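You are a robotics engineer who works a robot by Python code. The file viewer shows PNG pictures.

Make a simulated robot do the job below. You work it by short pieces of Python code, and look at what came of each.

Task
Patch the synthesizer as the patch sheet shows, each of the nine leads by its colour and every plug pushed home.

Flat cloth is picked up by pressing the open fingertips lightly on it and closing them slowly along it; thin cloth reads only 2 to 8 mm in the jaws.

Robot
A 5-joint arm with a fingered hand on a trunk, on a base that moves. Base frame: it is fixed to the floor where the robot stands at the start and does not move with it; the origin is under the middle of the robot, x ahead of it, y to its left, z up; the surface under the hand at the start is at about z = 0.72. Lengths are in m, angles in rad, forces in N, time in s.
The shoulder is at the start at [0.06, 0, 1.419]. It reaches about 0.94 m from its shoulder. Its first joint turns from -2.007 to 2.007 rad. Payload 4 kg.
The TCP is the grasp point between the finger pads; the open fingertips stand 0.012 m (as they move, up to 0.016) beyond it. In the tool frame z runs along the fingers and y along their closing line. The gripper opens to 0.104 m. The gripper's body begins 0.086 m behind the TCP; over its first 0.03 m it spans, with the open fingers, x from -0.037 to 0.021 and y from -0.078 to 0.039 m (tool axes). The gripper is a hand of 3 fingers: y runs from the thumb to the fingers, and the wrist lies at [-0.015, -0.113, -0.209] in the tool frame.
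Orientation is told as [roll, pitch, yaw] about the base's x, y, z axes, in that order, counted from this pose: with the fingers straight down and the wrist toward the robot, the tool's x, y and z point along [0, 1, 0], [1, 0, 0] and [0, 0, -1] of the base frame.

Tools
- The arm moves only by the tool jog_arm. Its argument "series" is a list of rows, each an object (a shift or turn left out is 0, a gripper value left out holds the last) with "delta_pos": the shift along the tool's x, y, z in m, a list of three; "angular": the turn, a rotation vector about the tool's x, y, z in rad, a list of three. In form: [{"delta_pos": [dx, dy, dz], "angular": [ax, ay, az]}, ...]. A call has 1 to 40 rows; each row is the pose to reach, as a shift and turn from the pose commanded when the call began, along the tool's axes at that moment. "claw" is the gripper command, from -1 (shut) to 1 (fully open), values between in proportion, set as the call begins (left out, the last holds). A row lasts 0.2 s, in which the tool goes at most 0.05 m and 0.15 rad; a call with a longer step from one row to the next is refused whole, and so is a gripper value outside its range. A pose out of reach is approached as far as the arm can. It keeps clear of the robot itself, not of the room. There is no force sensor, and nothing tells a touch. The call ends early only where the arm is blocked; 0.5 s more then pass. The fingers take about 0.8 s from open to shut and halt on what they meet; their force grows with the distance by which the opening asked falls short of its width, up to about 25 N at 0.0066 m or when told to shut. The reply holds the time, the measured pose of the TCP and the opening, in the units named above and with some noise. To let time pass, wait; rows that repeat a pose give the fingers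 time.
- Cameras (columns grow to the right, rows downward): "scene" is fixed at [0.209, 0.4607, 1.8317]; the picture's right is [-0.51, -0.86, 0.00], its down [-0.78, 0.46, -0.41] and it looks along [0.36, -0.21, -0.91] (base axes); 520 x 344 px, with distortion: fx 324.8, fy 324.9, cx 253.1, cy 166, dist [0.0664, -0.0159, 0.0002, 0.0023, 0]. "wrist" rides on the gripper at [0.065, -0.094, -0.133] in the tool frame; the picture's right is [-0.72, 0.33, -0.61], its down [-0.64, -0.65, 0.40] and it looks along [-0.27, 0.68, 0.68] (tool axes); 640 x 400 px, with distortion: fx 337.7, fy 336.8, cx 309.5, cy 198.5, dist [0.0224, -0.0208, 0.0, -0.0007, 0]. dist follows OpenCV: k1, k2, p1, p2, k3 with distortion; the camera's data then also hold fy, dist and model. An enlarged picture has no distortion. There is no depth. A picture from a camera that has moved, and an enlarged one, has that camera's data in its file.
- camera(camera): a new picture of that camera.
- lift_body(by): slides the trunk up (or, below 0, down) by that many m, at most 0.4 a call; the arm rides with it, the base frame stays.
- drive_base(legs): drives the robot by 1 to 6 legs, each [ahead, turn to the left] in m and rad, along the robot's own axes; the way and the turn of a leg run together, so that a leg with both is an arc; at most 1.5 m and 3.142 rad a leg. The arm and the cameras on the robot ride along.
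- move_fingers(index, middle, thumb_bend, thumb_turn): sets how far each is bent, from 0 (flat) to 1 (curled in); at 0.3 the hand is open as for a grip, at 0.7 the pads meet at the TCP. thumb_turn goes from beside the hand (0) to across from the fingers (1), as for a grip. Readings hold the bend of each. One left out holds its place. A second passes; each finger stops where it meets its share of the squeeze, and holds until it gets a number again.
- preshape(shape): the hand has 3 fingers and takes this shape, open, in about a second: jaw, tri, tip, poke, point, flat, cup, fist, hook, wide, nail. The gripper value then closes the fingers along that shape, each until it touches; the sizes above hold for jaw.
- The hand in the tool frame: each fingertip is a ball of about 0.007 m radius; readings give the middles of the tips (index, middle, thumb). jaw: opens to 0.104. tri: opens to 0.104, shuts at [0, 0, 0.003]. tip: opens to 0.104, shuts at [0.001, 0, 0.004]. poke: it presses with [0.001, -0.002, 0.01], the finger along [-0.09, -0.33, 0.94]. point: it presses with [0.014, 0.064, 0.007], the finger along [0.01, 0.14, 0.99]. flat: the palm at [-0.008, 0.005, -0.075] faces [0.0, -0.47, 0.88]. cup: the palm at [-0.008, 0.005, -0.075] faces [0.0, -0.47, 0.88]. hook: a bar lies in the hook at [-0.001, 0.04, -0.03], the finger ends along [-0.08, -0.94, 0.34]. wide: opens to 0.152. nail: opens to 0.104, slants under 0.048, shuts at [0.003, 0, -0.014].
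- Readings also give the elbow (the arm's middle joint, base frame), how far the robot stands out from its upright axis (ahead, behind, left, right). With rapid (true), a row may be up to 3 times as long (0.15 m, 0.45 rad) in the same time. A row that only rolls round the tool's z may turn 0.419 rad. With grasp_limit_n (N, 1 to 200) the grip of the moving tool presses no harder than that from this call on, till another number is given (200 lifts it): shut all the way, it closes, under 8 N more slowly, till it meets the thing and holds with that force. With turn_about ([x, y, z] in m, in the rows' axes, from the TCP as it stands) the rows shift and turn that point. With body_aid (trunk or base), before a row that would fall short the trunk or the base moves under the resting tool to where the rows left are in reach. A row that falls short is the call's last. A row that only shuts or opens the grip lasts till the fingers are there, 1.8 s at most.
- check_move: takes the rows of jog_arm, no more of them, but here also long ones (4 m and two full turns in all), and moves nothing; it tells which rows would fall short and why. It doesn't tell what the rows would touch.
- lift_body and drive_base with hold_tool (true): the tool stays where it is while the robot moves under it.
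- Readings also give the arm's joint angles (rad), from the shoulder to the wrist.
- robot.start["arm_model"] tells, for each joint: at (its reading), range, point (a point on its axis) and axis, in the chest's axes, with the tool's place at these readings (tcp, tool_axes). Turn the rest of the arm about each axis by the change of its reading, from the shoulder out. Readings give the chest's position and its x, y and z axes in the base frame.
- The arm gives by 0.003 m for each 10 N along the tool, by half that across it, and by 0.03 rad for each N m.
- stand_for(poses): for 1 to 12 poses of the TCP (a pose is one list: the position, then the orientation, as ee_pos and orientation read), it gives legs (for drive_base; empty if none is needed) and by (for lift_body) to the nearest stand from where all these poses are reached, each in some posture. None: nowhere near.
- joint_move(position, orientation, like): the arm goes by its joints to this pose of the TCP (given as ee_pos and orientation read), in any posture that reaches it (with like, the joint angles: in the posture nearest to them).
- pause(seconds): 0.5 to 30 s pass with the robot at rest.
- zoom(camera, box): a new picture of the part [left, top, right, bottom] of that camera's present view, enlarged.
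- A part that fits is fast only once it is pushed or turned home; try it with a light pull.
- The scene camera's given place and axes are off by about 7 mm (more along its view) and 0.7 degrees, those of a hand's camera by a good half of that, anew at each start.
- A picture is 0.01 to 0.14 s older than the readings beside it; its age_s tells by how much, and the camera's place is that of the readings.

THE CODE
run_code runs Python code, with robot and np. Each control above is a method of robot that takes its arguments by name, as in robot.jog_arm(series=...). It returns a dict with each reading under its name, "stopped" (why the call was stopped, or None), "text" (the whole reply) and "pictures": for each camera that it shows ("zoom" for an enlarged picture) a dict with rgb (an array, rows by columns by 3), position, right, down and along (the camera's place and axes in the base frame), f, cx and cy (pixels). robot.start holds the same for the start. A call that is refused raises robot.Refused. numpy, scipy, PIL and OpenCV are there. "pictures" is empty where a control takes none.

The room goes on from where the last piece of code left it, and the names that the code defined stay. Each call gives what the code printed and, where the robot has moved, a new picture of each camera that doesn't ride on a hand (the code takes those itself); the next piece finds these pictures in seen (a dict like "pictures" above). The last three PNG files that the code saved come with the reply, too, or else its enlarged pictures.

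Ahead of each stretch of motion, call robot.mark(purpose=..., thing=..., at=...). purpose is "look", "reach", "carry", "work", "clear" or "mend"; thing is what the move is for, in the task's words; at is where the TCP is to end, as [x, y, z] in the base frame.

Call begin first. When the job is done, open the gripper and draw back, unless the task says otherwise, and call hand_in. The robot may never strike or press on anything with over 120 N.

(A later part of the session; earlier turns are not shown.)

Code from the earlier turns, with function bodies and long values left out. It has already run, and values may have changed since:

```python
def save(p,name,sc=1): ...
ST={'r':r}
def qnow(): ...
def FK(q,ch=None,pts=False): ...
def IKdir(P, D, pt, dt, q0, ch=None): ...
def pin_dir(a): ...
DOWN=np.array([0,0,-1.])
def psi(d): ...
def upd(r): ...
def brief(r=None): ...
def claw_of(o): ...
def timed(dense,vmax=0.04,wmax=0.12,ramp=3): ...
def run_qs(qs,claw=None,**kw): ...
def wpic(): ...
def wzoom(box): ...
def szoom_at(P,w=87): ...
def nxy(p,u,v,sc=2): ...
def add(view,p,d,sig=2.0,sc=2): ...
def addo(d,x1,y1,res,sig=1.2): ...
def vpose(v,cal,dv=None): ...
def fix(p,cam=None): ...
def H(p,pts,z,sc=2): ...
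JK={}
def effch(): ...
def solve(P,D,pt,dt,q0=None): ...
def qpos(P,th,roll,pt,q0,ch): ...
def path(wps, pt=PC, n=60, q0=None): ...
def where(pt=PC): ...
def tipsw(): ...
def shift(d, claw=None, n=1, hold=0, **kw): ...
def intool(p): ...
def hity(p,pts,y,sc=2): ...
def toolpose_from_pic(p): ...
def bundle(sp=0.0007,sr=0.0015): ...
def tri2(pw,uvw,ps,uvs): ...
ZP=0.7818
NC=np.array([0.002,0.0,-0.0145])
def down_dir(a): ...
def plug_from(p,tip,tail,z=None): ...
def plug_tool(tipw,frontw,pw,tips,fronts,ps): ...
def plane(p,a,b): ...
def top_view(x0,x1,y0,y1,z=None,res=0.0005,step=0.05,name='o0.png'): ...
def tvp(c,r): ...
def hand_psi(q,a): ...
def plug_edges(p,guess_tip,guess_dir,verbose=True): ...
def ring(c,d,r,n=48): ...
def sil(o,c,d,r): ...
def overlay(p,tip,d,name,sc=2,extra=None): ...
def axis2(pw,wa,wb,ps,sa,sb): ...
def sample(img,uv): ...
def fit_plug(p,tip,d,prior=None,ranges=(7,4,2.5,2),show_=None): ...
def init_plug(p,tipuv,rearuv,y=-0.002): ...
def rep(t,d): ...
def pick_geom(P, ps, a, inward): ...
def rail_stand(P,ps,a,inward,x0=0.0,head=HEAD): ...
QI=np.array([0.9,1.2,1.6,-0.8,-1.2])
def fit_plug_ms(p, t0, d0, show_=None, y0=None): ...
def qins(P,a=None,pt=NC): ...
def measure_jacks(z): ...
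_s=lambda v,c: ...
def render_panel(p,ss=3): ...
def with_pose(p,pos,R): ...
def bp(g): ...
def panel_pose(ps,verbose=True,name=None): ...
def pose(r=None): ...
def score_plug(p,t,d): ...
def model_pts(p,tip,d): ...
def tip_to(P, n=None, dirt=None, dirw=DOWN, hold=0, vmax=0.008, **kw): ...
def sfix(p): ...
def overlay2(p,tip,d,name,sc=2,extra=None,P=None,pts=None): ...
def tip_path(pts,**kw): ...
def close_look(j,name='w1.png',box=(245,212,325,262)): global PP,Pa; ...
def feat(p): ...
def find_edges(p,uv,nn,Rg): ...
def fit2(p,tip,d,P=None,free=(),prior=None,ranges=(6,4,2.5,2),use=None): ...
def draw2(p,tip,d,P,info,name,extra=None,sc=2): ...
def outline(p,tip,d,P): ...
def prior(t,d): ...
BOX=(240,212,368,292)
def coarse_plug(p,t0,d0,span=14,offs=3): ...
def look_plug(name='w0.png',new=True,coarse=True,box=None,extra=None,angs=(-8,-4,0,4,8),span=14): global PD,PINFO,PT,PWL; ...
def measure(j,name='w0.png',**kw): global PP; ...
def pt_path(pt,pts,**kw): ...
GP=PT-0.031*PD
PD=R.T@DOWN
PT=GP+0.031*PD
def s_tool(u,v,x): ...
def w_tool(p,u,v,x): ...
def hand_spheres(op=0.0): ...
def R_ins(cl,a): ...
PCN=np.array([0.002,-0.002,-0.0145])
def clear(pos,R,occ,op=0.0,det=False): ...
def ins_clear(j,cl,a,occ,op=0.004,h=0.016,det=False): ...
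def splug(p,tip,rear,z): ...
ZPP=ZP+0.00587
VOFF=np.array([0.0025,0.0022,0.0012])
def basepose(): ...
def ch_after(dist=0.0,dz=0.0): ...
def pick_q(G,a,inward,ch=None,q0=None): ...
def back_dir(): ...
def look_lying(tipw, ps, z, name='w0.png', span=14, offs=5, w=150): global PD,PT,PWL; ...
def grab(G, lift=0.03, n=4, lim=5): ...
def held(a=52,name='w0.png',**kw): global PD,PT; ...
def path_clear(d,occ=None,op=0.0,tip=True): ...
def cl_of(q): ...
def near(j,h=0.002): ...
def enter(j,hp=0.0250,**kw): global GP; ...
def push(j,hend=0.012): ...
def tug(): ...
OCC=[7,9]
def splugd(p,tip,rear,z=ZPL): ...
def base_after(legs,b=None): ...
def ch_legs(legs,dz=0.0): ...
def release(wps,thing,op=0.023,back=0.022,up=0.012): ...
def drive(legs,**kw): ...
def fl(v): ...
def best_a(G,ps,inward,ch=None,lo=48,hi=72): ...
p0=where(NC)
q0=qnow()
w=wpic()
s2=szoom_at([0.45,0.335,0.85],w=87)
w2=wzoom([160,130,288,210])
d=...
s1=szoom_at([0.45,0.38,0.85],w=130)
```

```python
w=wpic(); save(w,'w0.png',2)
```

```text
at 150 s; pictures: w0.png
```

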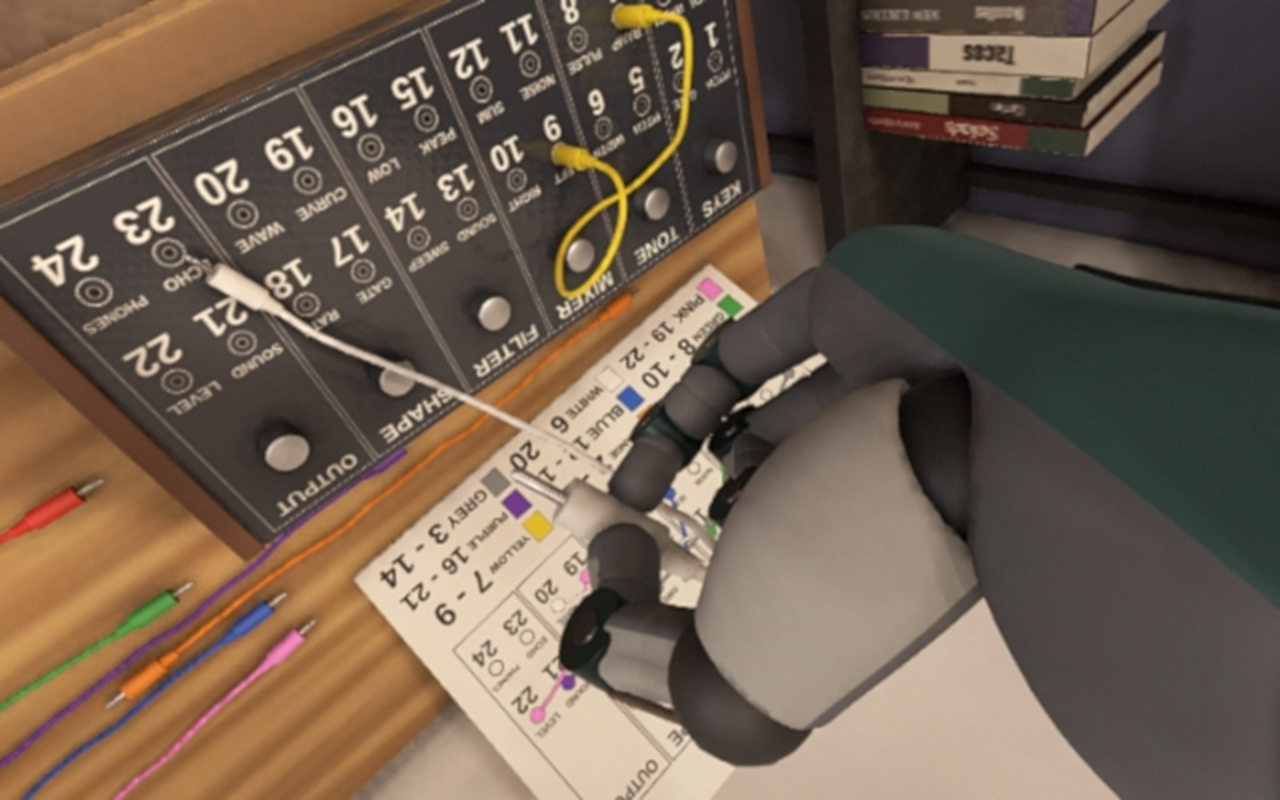

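```python
for dist in (0.16,0.19,0.22):
    ch=ch_legs([[dist,0]])
    for a in (54,60):
        q,e=IKdir(JK[6]+[0,0,0.016],DOWN,PCN,pin_dir(a),QI,ch); p,R=FK(q,ch); print(dist,a,np.round(q,2),'%.4f cl %.1f'%(e,np.degrees(np.arctan2(R[1,1],R[0,1]))),{k:round(v*1e3,1) for k,v in clear(p,R,OCC,0.005,True).items()})
```

```text
0.16 54 [ 1.22  0.7   2.28 -0.92 -1.16] 0.0000 cl 70.3 {7: np.float64(12.2), 9: np.float64(5.6), 'panel': np.float64(7.3)}
0.16 60 [ 1.21  0.74  2.29 -1.06 -1.24] 0.0000 cl 72.4 {7: np.float64(5.1), 9: np.float64(4.7), 'panel': np.float64(7.4)}
0.19 54 [ 1.27  0.69  2.31 -0.94 -1.16] 0.0000 cl 67.1 {7: np.float64(12.6), 9: np.float64(7.3), 'panel': np.float64(7.3)}
0.19 60 [ 1.27  0.74  2.32 -1.08 -1.24] 0.0000 cl 69.3 {7: np.float64(5.4), 9: np.float64(6.4), 'panel': np.float64(7.4)}
0.22 54 [ 1.33  0.69  2.33 -0.96 -1.16] 0.0000 cl 63.9 {7: np.float64(12.9), 9: np.float64(9.0), 'panel': np.float64(7.3)}
0.22 60 [ 1.32  0.73  2.34 -1.1  -1.24] 0.0000 cl 66.1 {7: np.float64(5.8), 9: np.float64(8.2), 'panel': np.float64(7.4)}
at 150 s; pictures: none, as the robot has not moved
```

```python
def to_hover(j,ah,via=None,side=-1,h=0.011,pre=0.045,**kw):
    # come down on a slant to just short of the jack; side=-1: from the right
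    qh=solve(JK[j]+[-0.001,0.005*side,h],DOWN,PT,pin_dir(ah),QI); th,ro=qh[1:4].sum(),qh[4]; ph=FK(qh,effch()); ph=ph[0]+ph[1]@NC
    wps=(via or [])+[(ph+[-0.003,0.016*side,pre],th+0.08,ro-0.03),(ph+[0,0.006*side,0.011],th+0.02,ro-0.008),qh]
    d=path(wps,pt=NC); path_clear(d); print('cl %.1f'%cl_of(qh))
    run_qs(timed(d),**kw)
    return measure(j,span=20)
q0=qnow()
run_qs(timed(path([(np.array([0.445,0.39,1.0]),2.35,-1.38)],pt=NC)))
drive([[0.17,0.0]])
e=to_hover(6,58)
s1=szoom_at([0.46,0.47,0.82],w=170); save(s1,'s1.png',2)
```

```text
t 151.9 stopped None pos [0.4544, 0.3873, 0.9931] ori [-0.829, 0.32, 1.353] open 0.0022 q [ 1.241  0.012  2.257  0.08  -1.379] tips [0.004, 0.0069, -0.0124] [0.0034, -0.0138, -0.0131] base [-0.0077, 0.1741, 1.62] cz 1.0345
t 154.0 stopped None pos [0.4452, 0.5628, 0.9927] ori [-0.827, 0.319, 1.355] open 0.0022 q [ 1.241  0.01   2.258  0.08  -1.379] tips [0.004, 0.0069, -0.0124] [0.0034, -0.0138, -0.0131] base [-0.0199, 0.3495, 1.622] cz 1.0352
least clearance (np.float64(0.0088), 9, 59) lowest tip 0.0110
cl 69.8
t 156.4 stopped None pos [0.486, 0.5775, 0.8163] ori [-1.017, 0.003, 1.216] open 0.0022 q [ 1.253  0.642  2.33  -0.965 -1.216] tips [0.004, 0.0069, -0.0124] [0.0032, -0.0128, -0.0149] base [-0.0199, 0.3494, 1.622] cz 1.0352
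panel: n 326 in 325 med 0.18 dx [ 4.   1.4  1.3 -1.6  0.5 -2.7] sd [0.02 0.02 0.02 0.18 0.22 0.24]
tip [ 0.0313 -0.004  -0.002 ] a 74.3 yaw 0.4 tau 4.3 rb 5.92 [25, 16, 19, 5, 4, 6, 13, 3] alts [(63, 4.4, -0.0), (53, 7.1, -2.2), (49, -2.3, 4.6), (48, -4.0, 2.9), (48, -4.0, 3.0)]
tip - jack [-1.63 -4.33 10.81] axis [-0.26   0.102 -0.96 ] tilt 16.2
at 157 s; pictures: scene, w0.png, s1.png
```

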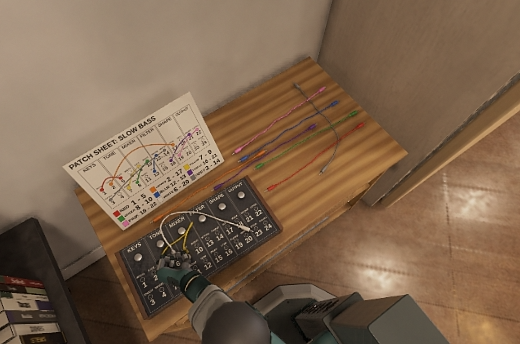

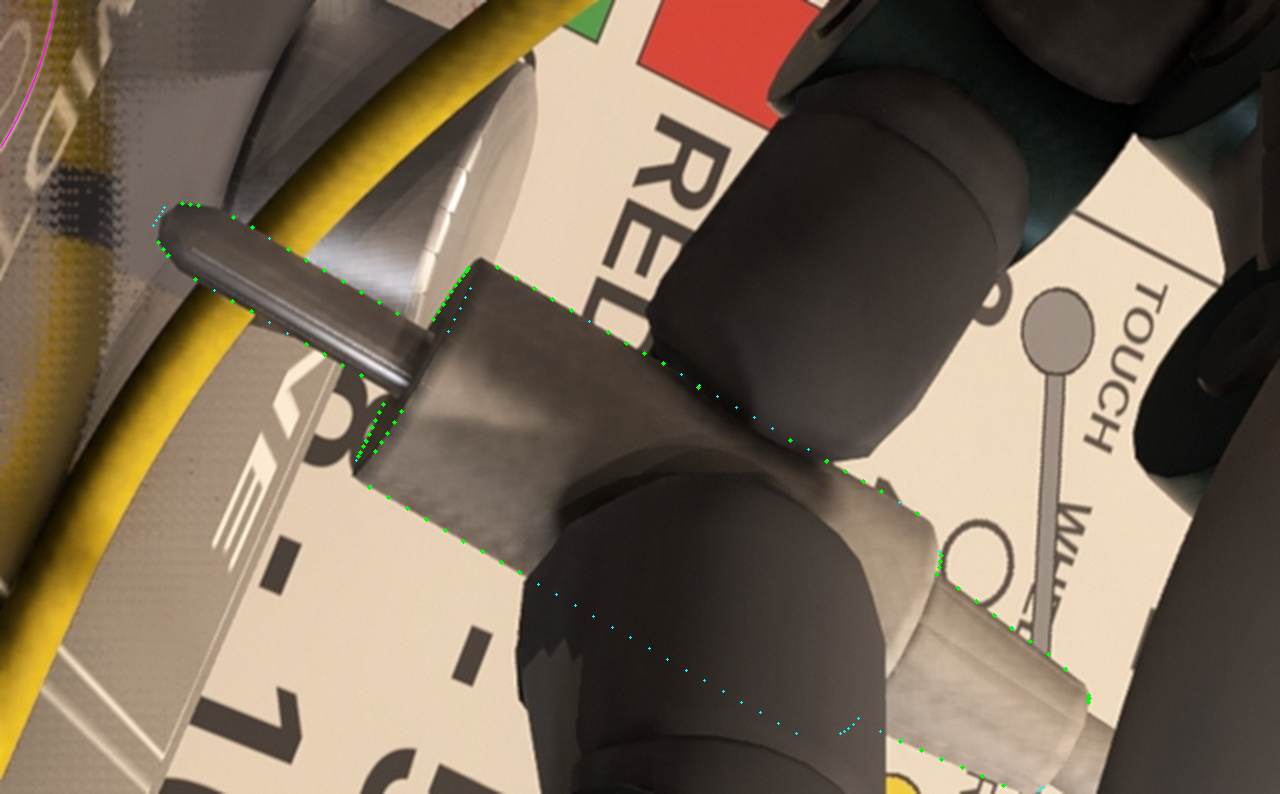

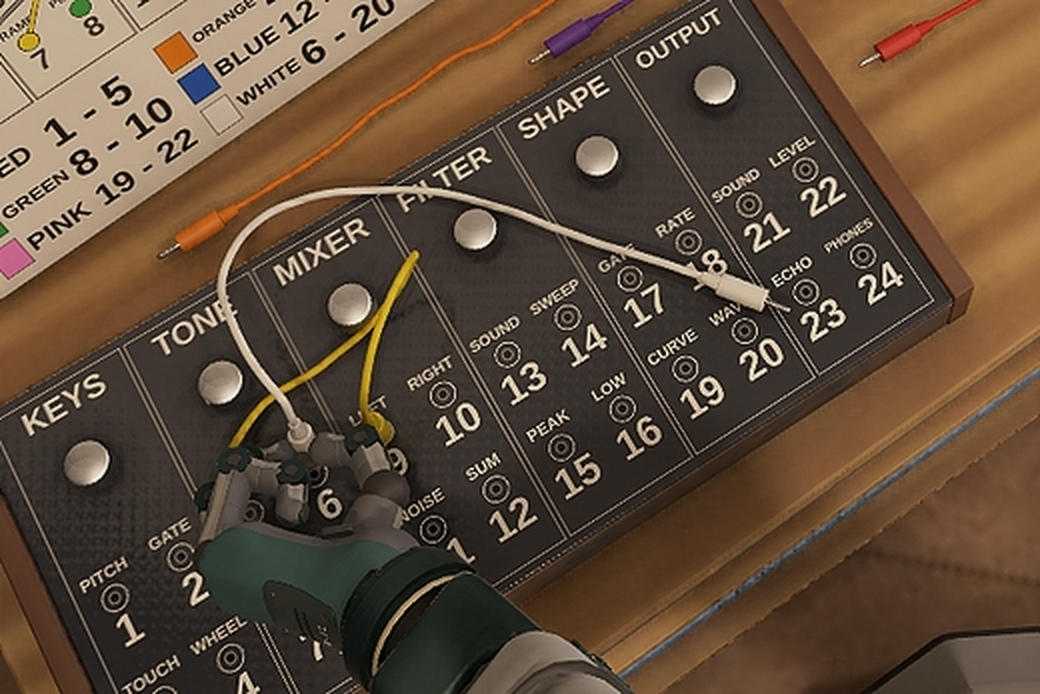

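```python
e=near(6)
```

```text
t 157.8 stopped None pos [0.4889, 0.5811, 0.8093] ori [-1.012, -0.001, 1.222] open 0.0021 q [ 1.246  0.67   2.309 -0.97  -1.211] tips [0.004, 0.0069, -0.0124] [0.0032, -0.0128, -0.0149] base [-0.0199, 0.3494, 1.622] cz 1.0352
panel: n 293 in 292 med 0.20 dx [ 2.5 -0.3  1.9  0.4  1.4  0. ] sd [0.03 0.02 0.02 0.19 0.22 0.27]
tip [ 0.0312 -0.0039 -0.0018] a 74.5 yaw 0.2 tau 4.5 rb 5.93 [22, 18, 20, 8, 4, 5, 13, 0] alts [(59, 4.5, -0.6), (58, 4.5, -0.6), (58, 4.5, -1.4)]
tip - jack [1.39 0.63 3.34] axis [-0.268  0.101 -0.958] tilt 16.6
at 158 s; pictures: scene, w0.png
```

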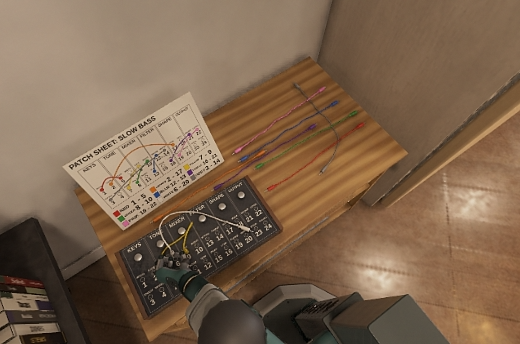

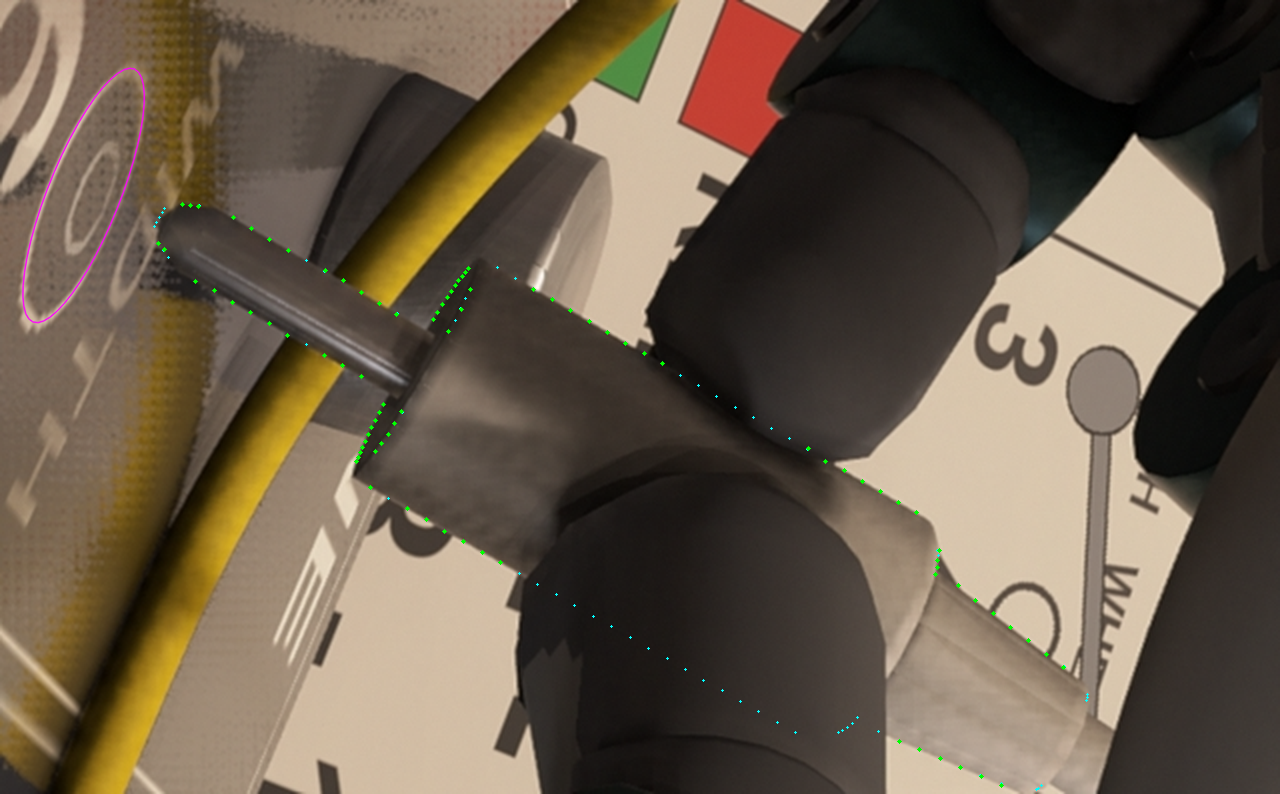

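```python
def trim(j,h=0.0006):
    tip_path([JK[j]+[0,0,h]])
    return measure(j,angs=(-4,0,4),span=5)
e=trim(6)
```

```text
t 158.2 stopped None pos [0.4875, 0.5797, 0.8069] ori [-1.009, 0.001, 1.218] open 0.0021 q [ 1.248  0.674  2.311 -0.977 -1.21 ] tips [0.004, 0.0069, -0.0124] [0.0032, -0.0128, -0.0149] base [-0.0199, 0.3494, 1.622] cz 1.0352
panel: n 258 in 257 med 0.17 dx [ 2.9  1.3  1.7 -1.   0.4 -0.8] sd [0.03 0.02 0.02 0.2  0.23 0.29]
tip [ 0.0313 -0.004  -0.0018] a 74.2 yaw 0.4 tau 4.2 rb 5.92 [22, 17, 20, 5, 4, 6, 11, 3] alts [(61, 4.3, -0.0), (60, 4.2, -0.0), (59, 4.2, 0.0)]
tip - jack [ 0.21 -0.82  1.36] axis [-0.262  0.103 -0.96 ] tilt 16.3
at 158 s; pictures: scene, w0.png
```

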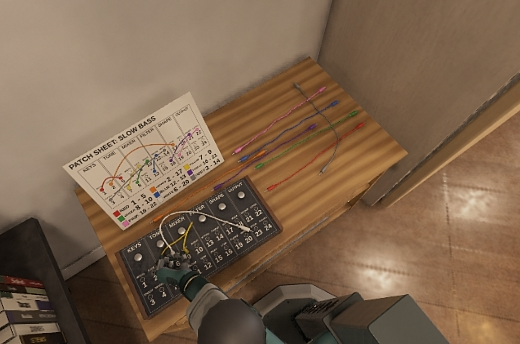

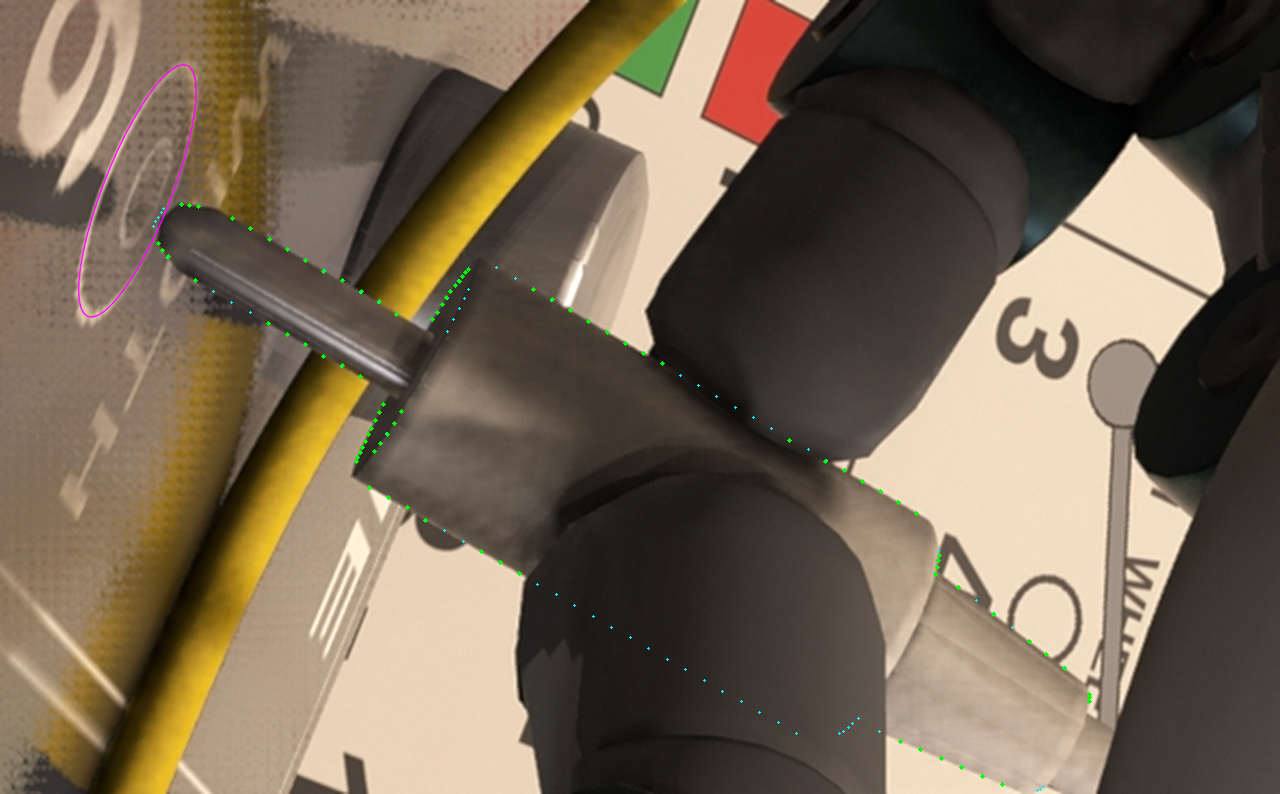

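```python
robot.mark(purpose='work',thing='white plug into jack 6',at=fl(pose()[0]-[0.008,-0.003,0.017]))
e=enter(6); print('pinch-jack',np.round((where(GP)-JK[6])*1e3,1))
```

```text
t 159.8 stopped None pos [0.4783, 0.5854, 0.8029] ori [-1.008, -0.004, 1.231] open 0.0002 q [ 1.234  0.686  2.325 -1.004 -1.206] tips [0.0055, 0.006, -0.0115] [0.0021, -0.0131, -0.0145] base [-0.0199, 0.3494, 1.622] cz 1.0352
panel: n 202 in 202 med 0.15 dx [ 2.8  1.2  1.2 -0.8  2.4 -1.8] sd [0.04 0.03 0.02 0.22 0.26 0.38]
tip [ 0.0272 -0.0061  0.0044] a 60.3 yaw -1.9 tau -5.8 rb 5.88 [26, 20, 19, 0, 1, 3, 14, 5] alts [(54, -5.3, 0.1), (52, 2.6, -2.1), (46, 2.4, -6.6), (44, 2.7, -5.8), (43, 2.7, -5.8)]
tip - jack [-1.51 -0.37 -3.36] axis [-0.051 -0.012 -0.999] tilt 3.0
pinch-jack [ 0.5  0.8 26.9]
at 160 s; pictures: scene, w0.png
```

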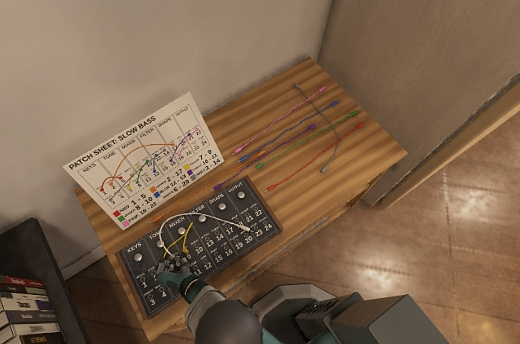

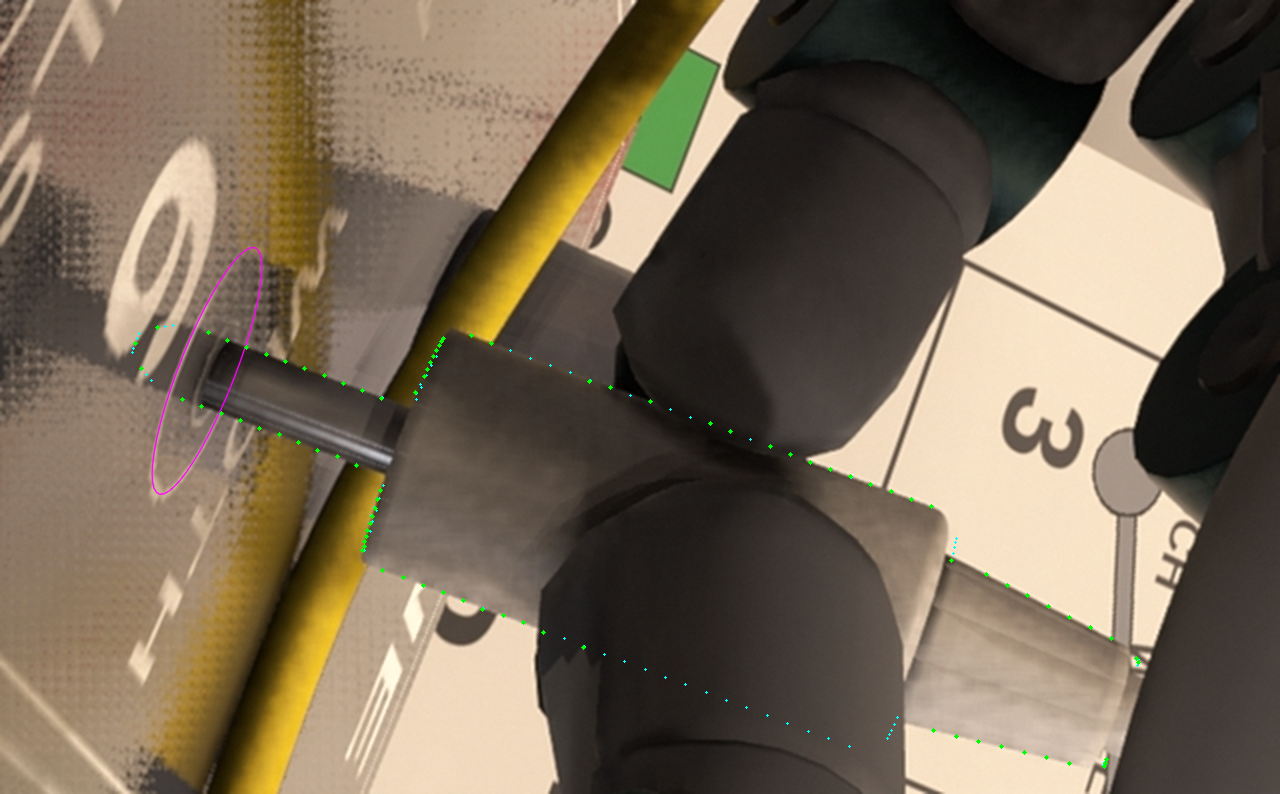

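```python
def tipmid(): t=np.array(ST['r']['fingertips']); return (t[0]+t[2])/2
def axis_off():
    m=tipmid(); s=(PT-m)@PD; return s,PT-s*PD-m
print(axis_off())
s=(PT-PCN)@PD; GP=PT-s*PD; g0=where(GP); f=-back_dir()
pt_path(GP,[JK[6]+f*0.0005+[0,0,0.0245],JK[6]+f*0.001+[0,0,0.0205]],grasp_limit_n=10)
e=measure(6,angs=(-4,0,4),span=8); print(axis_off())
```

```text
(np.float64(0.02905266974302164), array([-0.0017901 , -0.00162086,  0.00303562]))
t 160.8 stopped None pos [0.4787, 0.5862, 0.7974] ori [-1.011, -0.007, 1.231] open 0.0006 q [ 1.234  0.705  2.318 -1.018 -1.206] tips [0.004, 0.0057, -0.0106] [0.0021, -0.0131, -0.0145] base [-0.0199, 0.3494, 1.622] cz 1.0337
panel: n 147 in 147 med 0.13 dx [ 2.7  0.8  0.8 -1.4  1.7 -2.8] sd [0.05 0.03 0.02 0.28 0.32 0.52]
tip [ 0.0256 -0.0056  0.0045] a 62.0 yaw -3.4 tau -3.0 rb 5.99 [24, 14, 18, 0, 6, 4, 12, 1] alts [(48, -3.7, 0.2), (47, -2.6, -0.2), (46, -2.6, -0.2)]
tip - jack [-0.64 -0.1  -7.32] axis [-0.087 -0.027 -0.996] tilt 5.2
(np.float64(0.028001257495146457), array([-0.00210485, -0.00025831,  0.00393103]))
at 161 s; pictures: scene, w0.png
```

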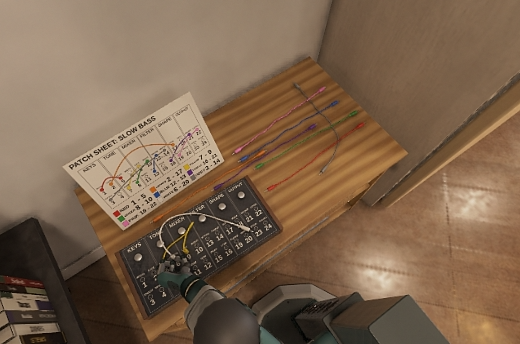

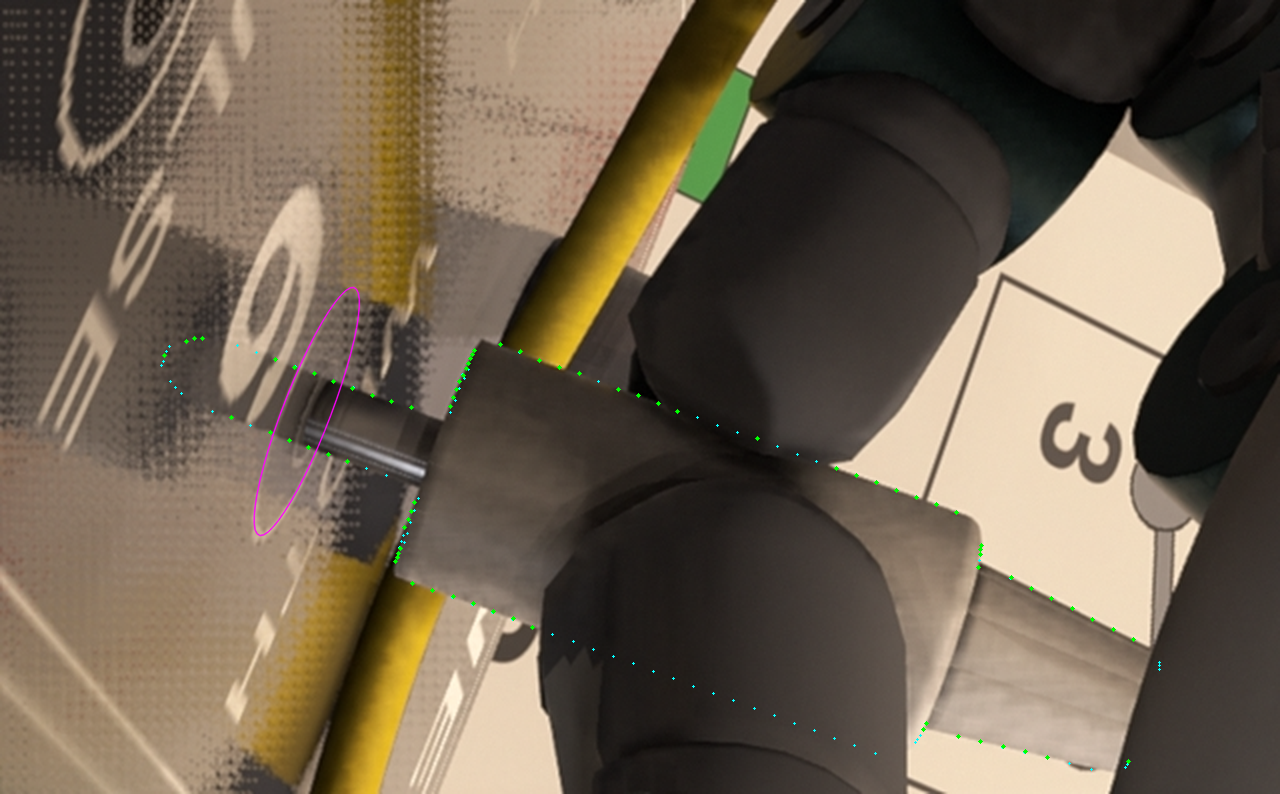

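```python
def regrip(j,hp=0.0235,fw=0.0005):
    global PT,PD
    pos,R=pose(); tw,dw=pos+R@PT,R@PD; f=-back_dir()
    tgt=tw-dw*((JK[j][2]+hp-tw[2])/-dw[2])+f*fw
    PCc=np.array([0.003,-0.002,-0.0138]); p0=where(PCc); print('shift',np.round((tgt-p0)*1e3,1))
    pt_path(PCc,[p0,p0+(tgt-p0)*0.5,tgt],claw=claw_of(0.017),grasp_limit_n=5)
    upd(robot.jog_arm(series=[{'delta_pos':[0,0,0]}],claw=-1,grasp_limit_n=10)); brief()
    PT=PT-R.T@(tgt-p0)
    e=measure(j,angs=(-4,0,4),span=8); print(axis_off())
regrip(6)
```

```text
shift [ 5.2 -3.8  1.9]
t 162.4 stopped None pos [0.4841, 0.5812, 0.7974] ori [-1.008, 0.002, 1.222] open 0.0179 q [ 1.244  0.705  2.307 -1.002 -1.21 ] tips [0.0027, 0.0161, -0.0143] [0.0019, -0.0163, -0.015] base [-0.0199, 0.3494, 1.622] cz 1.0336
t 163.9 stopped None pos [0.484, 0.581, 0.7974] ori [-1.008, 0.002, 1.222] open 0.0069 q [ 1.244  0.705  2.307 -1.002 -1.211] tips [0.0044, 0.009, -0.0131] [0.0029, -0.0131, -0.0146] base [-0.0199, 0.3494, 1.622] cz 1.0336
panel: n 155 in 154 med 0.15 dx [ 4.   0.2  1.3 -0.7  2.4 -2. ] sd [0.04 0.04 0.02 0.27 0.32 0.5 ]
tip [ 0.029  -0.0034 -0.0012] a 61.6 yaw -2.4 tau -4.0 rb 5.98 [25, 15, 18, 0, 7, 3, 8, 0] alts [(47, -4.2, -0.0), (47, -4.1, -0.0), (45, 2.9, -3.1)]
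tip - jack [-0.98 -0.22 -7.33] axis [-0.077 -0.018 -0.997] tilt 4.5
(np.float64(0.028300438951297264), array([ 0.00044342, -0.00022322, -0.00083767]))
at 164 s; pictures: scene, w0.png
```

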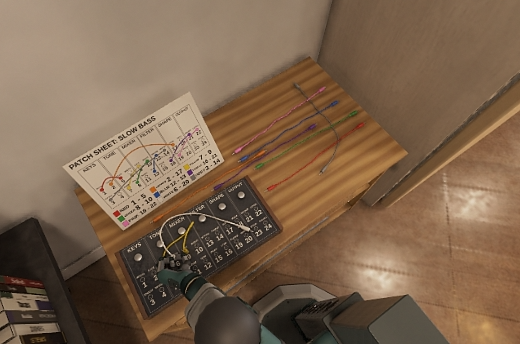

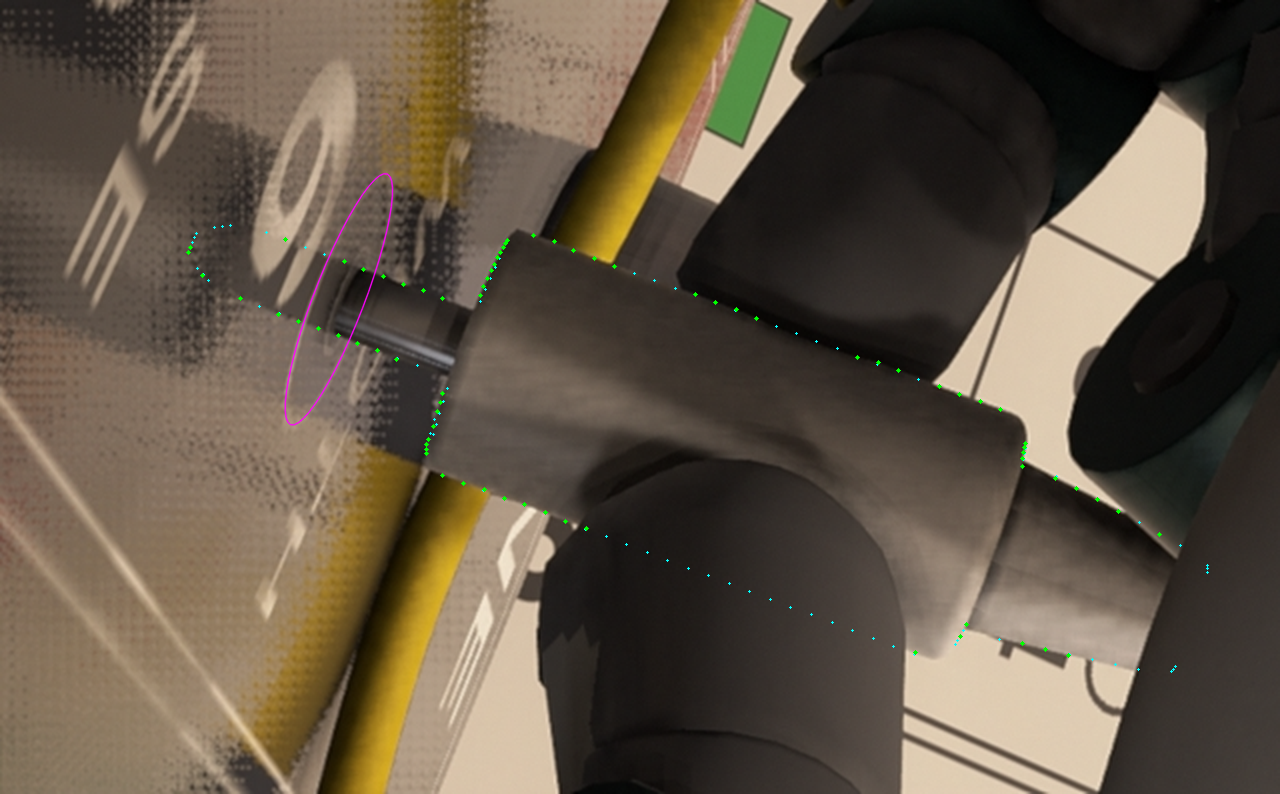

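```python
def setGP():
    global GP
    s,_=axis_off(); GP=PT-s*PD; return s
s=setGP(); push(6,hend=s-0.014-0.0045)
```

```text
t 165.4 stopped None pos [0.483, 0.5812, 0.7923] ori [-1.002, -0.01, 1.218] open 0.0056 q [ 1.244  0.724  2.302 -1.014 -1.197] tips [0.0036, 0.008, -0.0143] [0.0002, -0.0123, -0.0153] base [-0.0199, 0.3494, 1.622] cz 1.0341
pinch-jack (reported) [-2.3 -0.  14.9]
at 165 s; pictures: scene, w0.png
```

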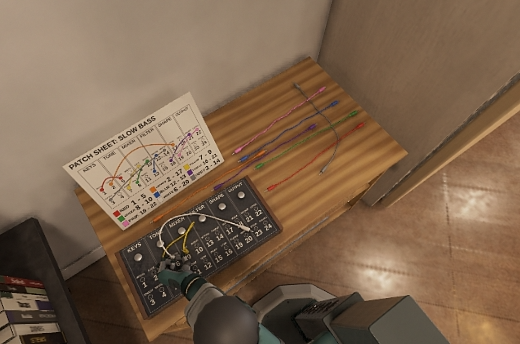

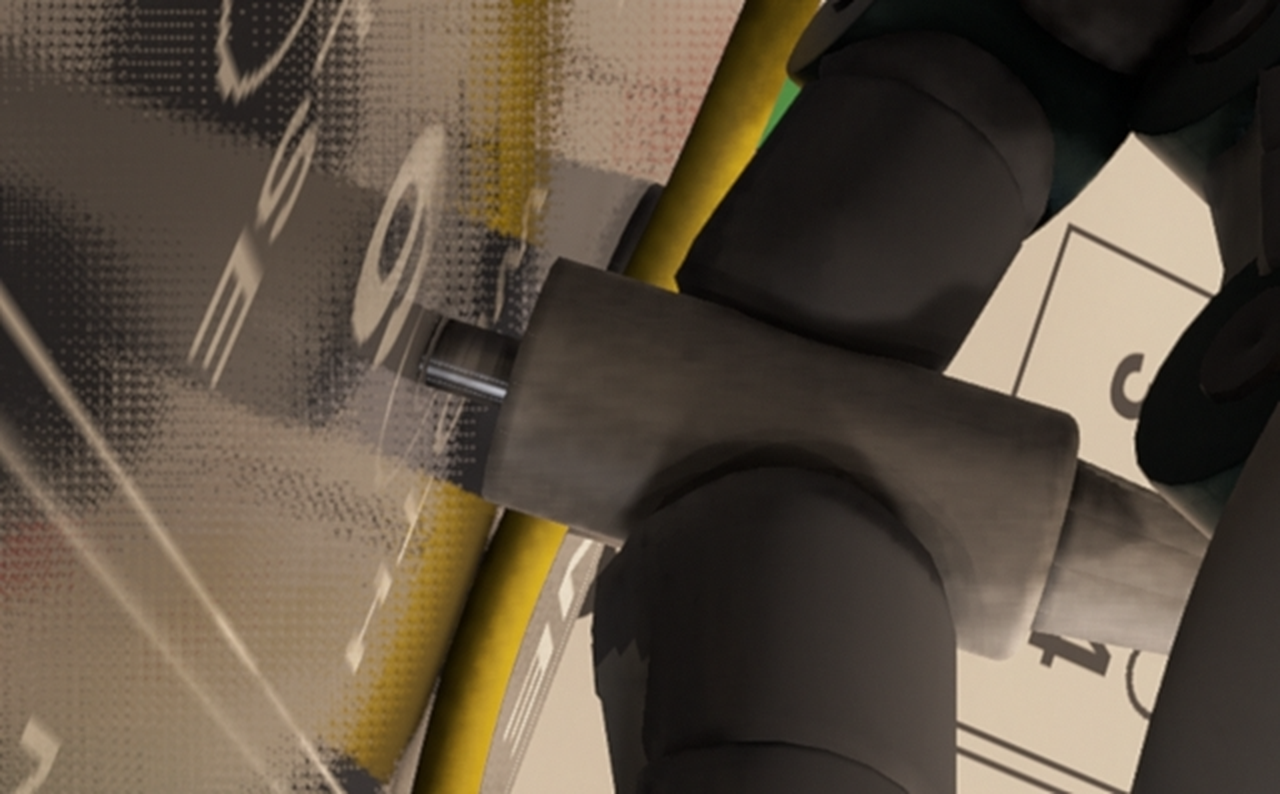

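```python
pos,R=pose(); print(clear(pos+VOFF,R,OCC,0,True))
def push_more(dz,da=0.0,n=4):
    q0=qnow(); ch=effch(); g0=where(GP); R=pose()[1]; dt=R.T@DOWN; a0=np.degrees(np.arctan2(dt[0],dt[2])); qs=[]
    qa=solve(g0,DOWN,GP,pin_dir(a0)); qb=solve(g0,DOWN,GP,pin_dir(a0+da))
    for s in (np.arange(n)+1)/n:
        q,e=qpos(g0+[0,0,-dz*s],q0[1:4].sum()+s*(qb[1:4].sum()-qa[1:4].sum()),q0[4]+s*(qb[4]-qa[4]),GP,q0,ch); qs.append(q)
    run_qs(np.array(qs),grasp_limit_n=25); z=wzoom(BOX); save(z,'w0.png',2); print('pinch height (reported) %.1f'%((where(GP)[2]-ZP)*1e3))
push_more(0.005,da=-3)
```

```text
{7: np.float64(0.01048958478502749), 9: np.float64(0.007048854546863888), 'panel': np.float64(0.009264162762610335)}
t 166.5 stopped None pos [0.4829, 0.5819, 0.7865] ori [-0.953, -0.008, 1.2] open 0.0055 q [ 1.246  0.717  2.29  -0.958 -1.159] tips [0.0036, 0.008, -0.0143] [0.0002, -0.0123, -0.0153] base [-0.0199, 0.3494, 1.622] cz 1.034
pinch height (reported) 9.9
at 166 s; pictures: scene, w0.png
```

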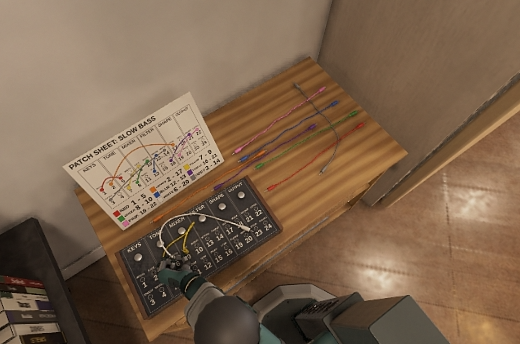

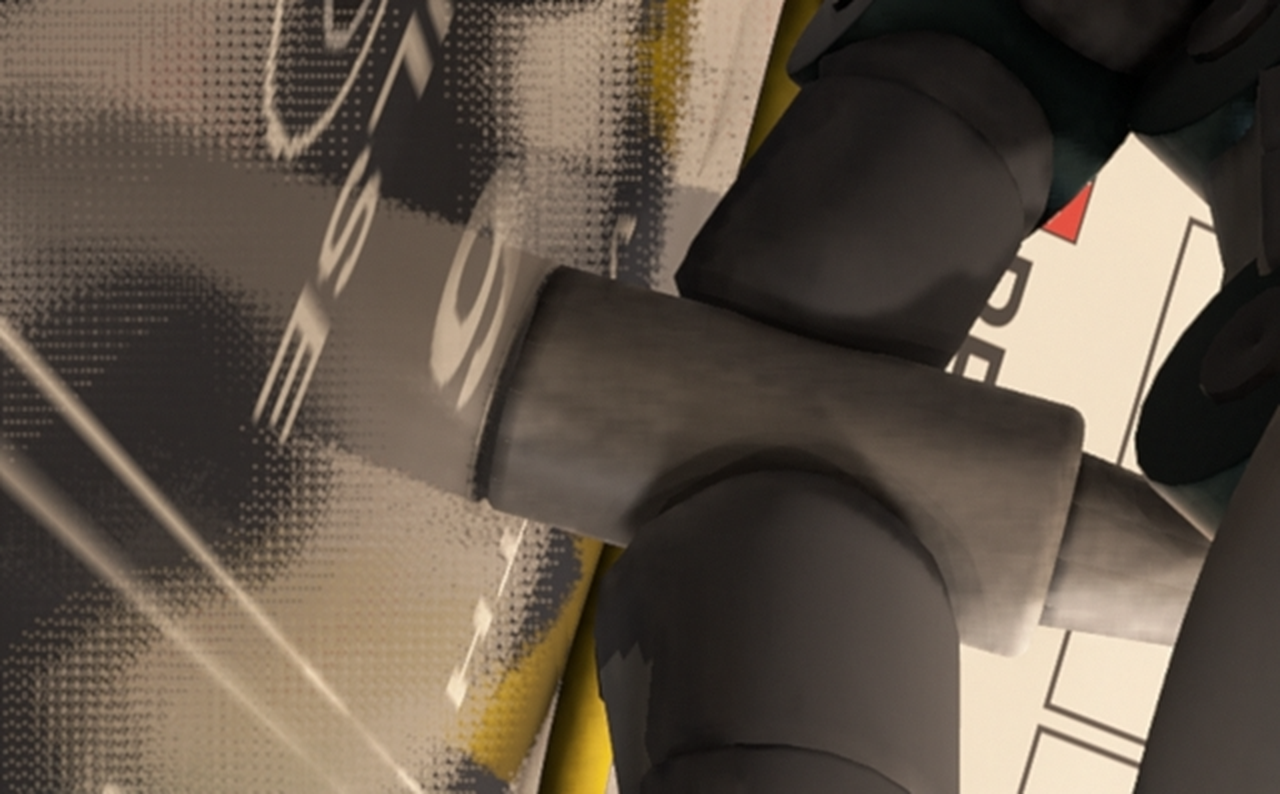

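```python
def tug(up=0.011):
    p0=where(NC)
    pt_path(NC,[p0+[0,0,0.004],p0+[0,0,0.006],p0+[0,0,0.0085],p0+[0,0,up]],grasp_limit_n=2)
    z=wzoom(BOX); save(z,'w0.png',2); print('rose %.1f mm'%((where(NC)[2]-p0[2])*1e3))
tug(); OCC=[7,9,6]
z=szoom_at([0.44,0.355,0.788],w=60); save(z,'s0.png',2)
```

```text
t 167.7 stopped None pos [0.4824, 0.5804, 0.7903] ori [-0.954, 0.0, 1.202] open 0.0052 q [ 1.248  0.702  2.3   -0.951 -1.168] tips [0.0025, 0.0097, -0.0127] [0.0023, -0.0127, -0.0152] base [-0.0199, 0.3495, 1.622] cz 1.0347
rose 3.8 mm
at 168 s; pictures: scene, w0.png, s0.png
```

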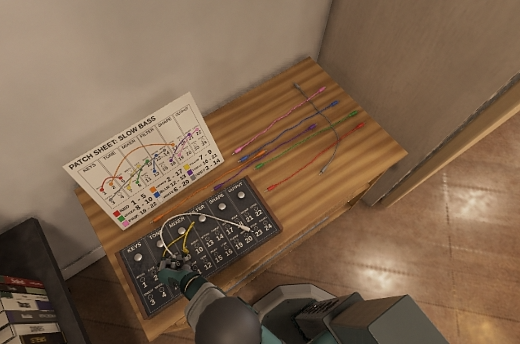

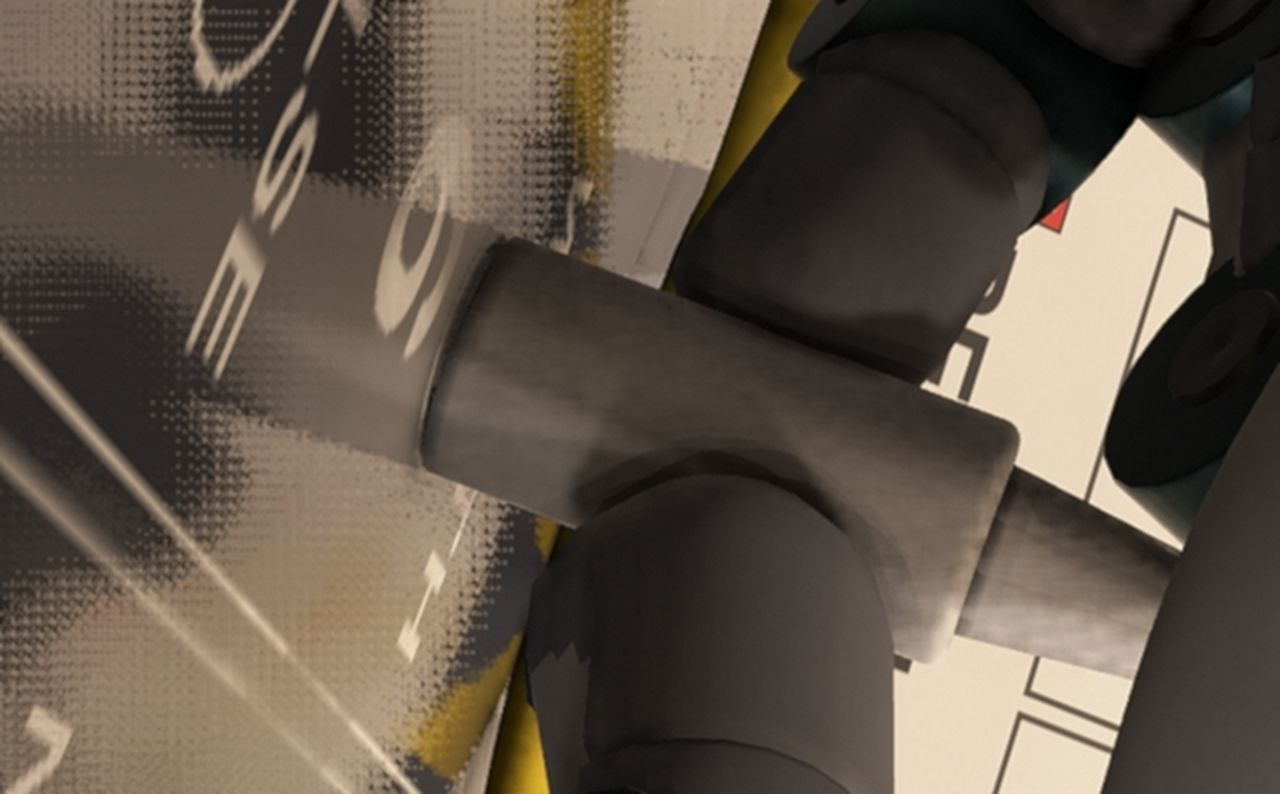

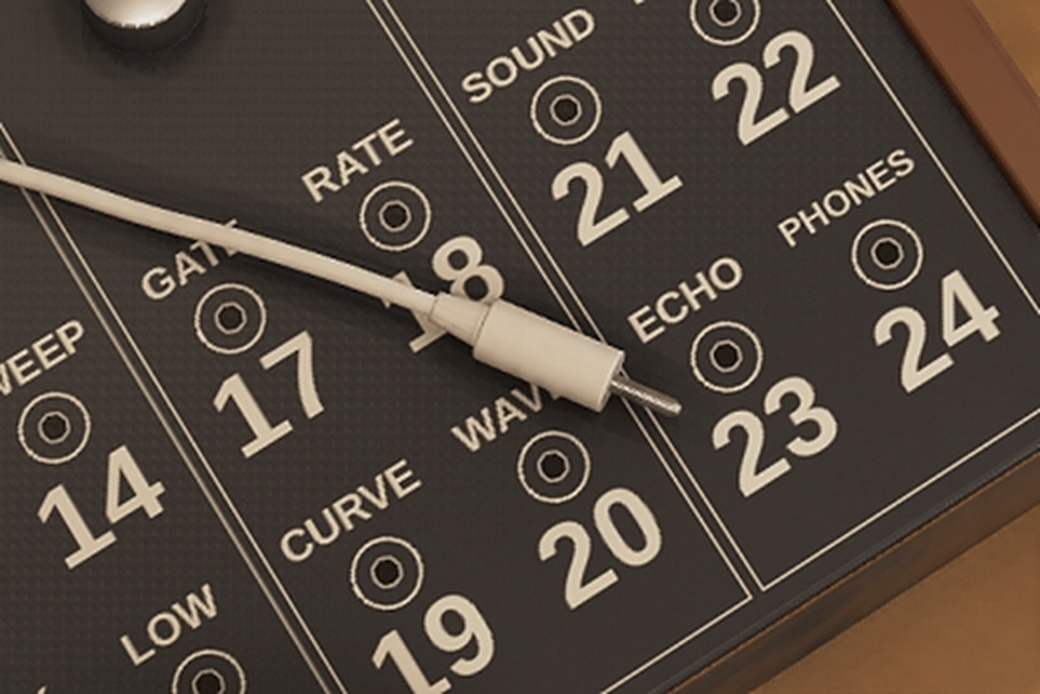

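```python
WT,WPS=splug(z,(682,409),(481,329),ZPP); WG=WT-0.0315*psi(WPS)
for dist in (0,0.03,0.06,0.09):
    ch=ch_legs([[dist,0]])
    for a in (50,54):
        q,e,ps=pick_q(WG,a,True,ch); q2,e2,_=pick_q(WG-0.016*psi(WPS)+[0,0,0.025],a,True,ch); print(dist,a,np.round(q,2),'%.4f psi %.1f'%(e,ps),np.round(q2,2),'%.4f'%e2)
    q,e=IKdir(JK[20]+[0,0,0.016],DOWN,PCN,pin_dir(56),QI,ch); p,R=FK(q,ch); print('   ins',np.round(q,2),'%.4f cl %.1f'%(e,np.degrees(np.arctan2(R[1,1],R[0,1]))))
```

```text
tip [0.4168 0.3354 0.7877] psi -142.8 len 0.0402
0 50 [ 1.68  1.25  0.96  1.84 -2.19] 0.0000 psi -133.5 [ 1.66  1.24  0.9   1.92 -2.19] 0.0000
0 54 [ 1.68  1.2   1.03  1.78 -2.26] 0.0000 psi -131.0 [ 1.66  1.19  0.97  1.85 -2.26] 0.0000
   ins [ 1.69  0.67  2.53 -1.17 -1.19] 0.0000 cl 43.9
0.03 50 [ 1.74  1.27  0.92  1.87 -2.19] 0.0000 psi -137.1 [ 1.72  1.26  0.85  1.94 -2.19] 0.0000
0.03 54 [ 1.74  1.22  0.99  1.8  -2.26] 0.0000 psi -134.6 [ 1.72  1.21  0.93  1.87 -2.26] 0.0000
   ins [ 1.76  0.67  2.51 -1.15 -1.19] 0.0000 cl 40.1
0.06 50 [ 1.8   1.3   0.85  1.9  -2.19] 0.0000 psi -140.7 [ 1.78  1.29  0.78  1.97 -2.19] 0.0000
0.06 54 [ 1.8   1.25  0.93  1.83 -2.26] 0.0000 psi -138.2 [ 1.78  1.24  0.87  1.9  -2.26] 0.0000
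   ins [ 1.82  0.67  2.49 -1.13 -1.19] 0.0000 cl 36.4
0.09 50 [ 1.86  1.35  0.75  1.95 -2.19] 0.0000 psi -144.1 [ 1.84  1.33  0.71  2.01 -2.19] 0.0063
0.09 54 [ 1.86  1.29  0.84  1.88 -2.26] 0.0000 psi -141.6 [ 1.84  1.28  0.78  1.94 -2.26] 0.0000
   ins [ 1.89  0.68  2.46 -1.11 -1.19] 0.0000 cl 32.8
at 168 s; pictures: none, as the robot has not moved
```

```python
release([(np.array([0.40,0.44,0.93]),np.pi,-1.85)],'white plug in jack 6',op=0.022)
robot.mark(purpose='reach',thing='second white plug',at=fl(WG))
drive([[0.07,0.0]])
z=szoom_at(WG,w=60); save(z,'s0.png',2)
```

```text
least clearance (np.float64(0.0068), 6, 0) lowest tip 0.0064
t 171.8 stopped None pos [0.4028, 0.4344, 0.9178] ori [-0.014, 0.65, 1.988] open 0.0228 q [ 1.475  0.278  1.984  0.869 -1.848] tips [0.0028, 0.0188, -0.014] [0.0021, -0.0188, -0.0149] base [-0.0199, 0.3494, 1.622] cz 1.0338
t 173.2 stopped None pos [0.4008, 0.5032, 0.9172] ori [-0.006, 0.645, 1.993] open 0.0228 q [ 1.475  0.281  1.979  0.876 -1.848] tips [0.0028, 0.0188, -0.014] [0.0021, -0.0188, -0.0149] base [-0.0234, 0.4155, 1.621] cz 1.0348
at 173 s; pictures: scene, s0.png
```

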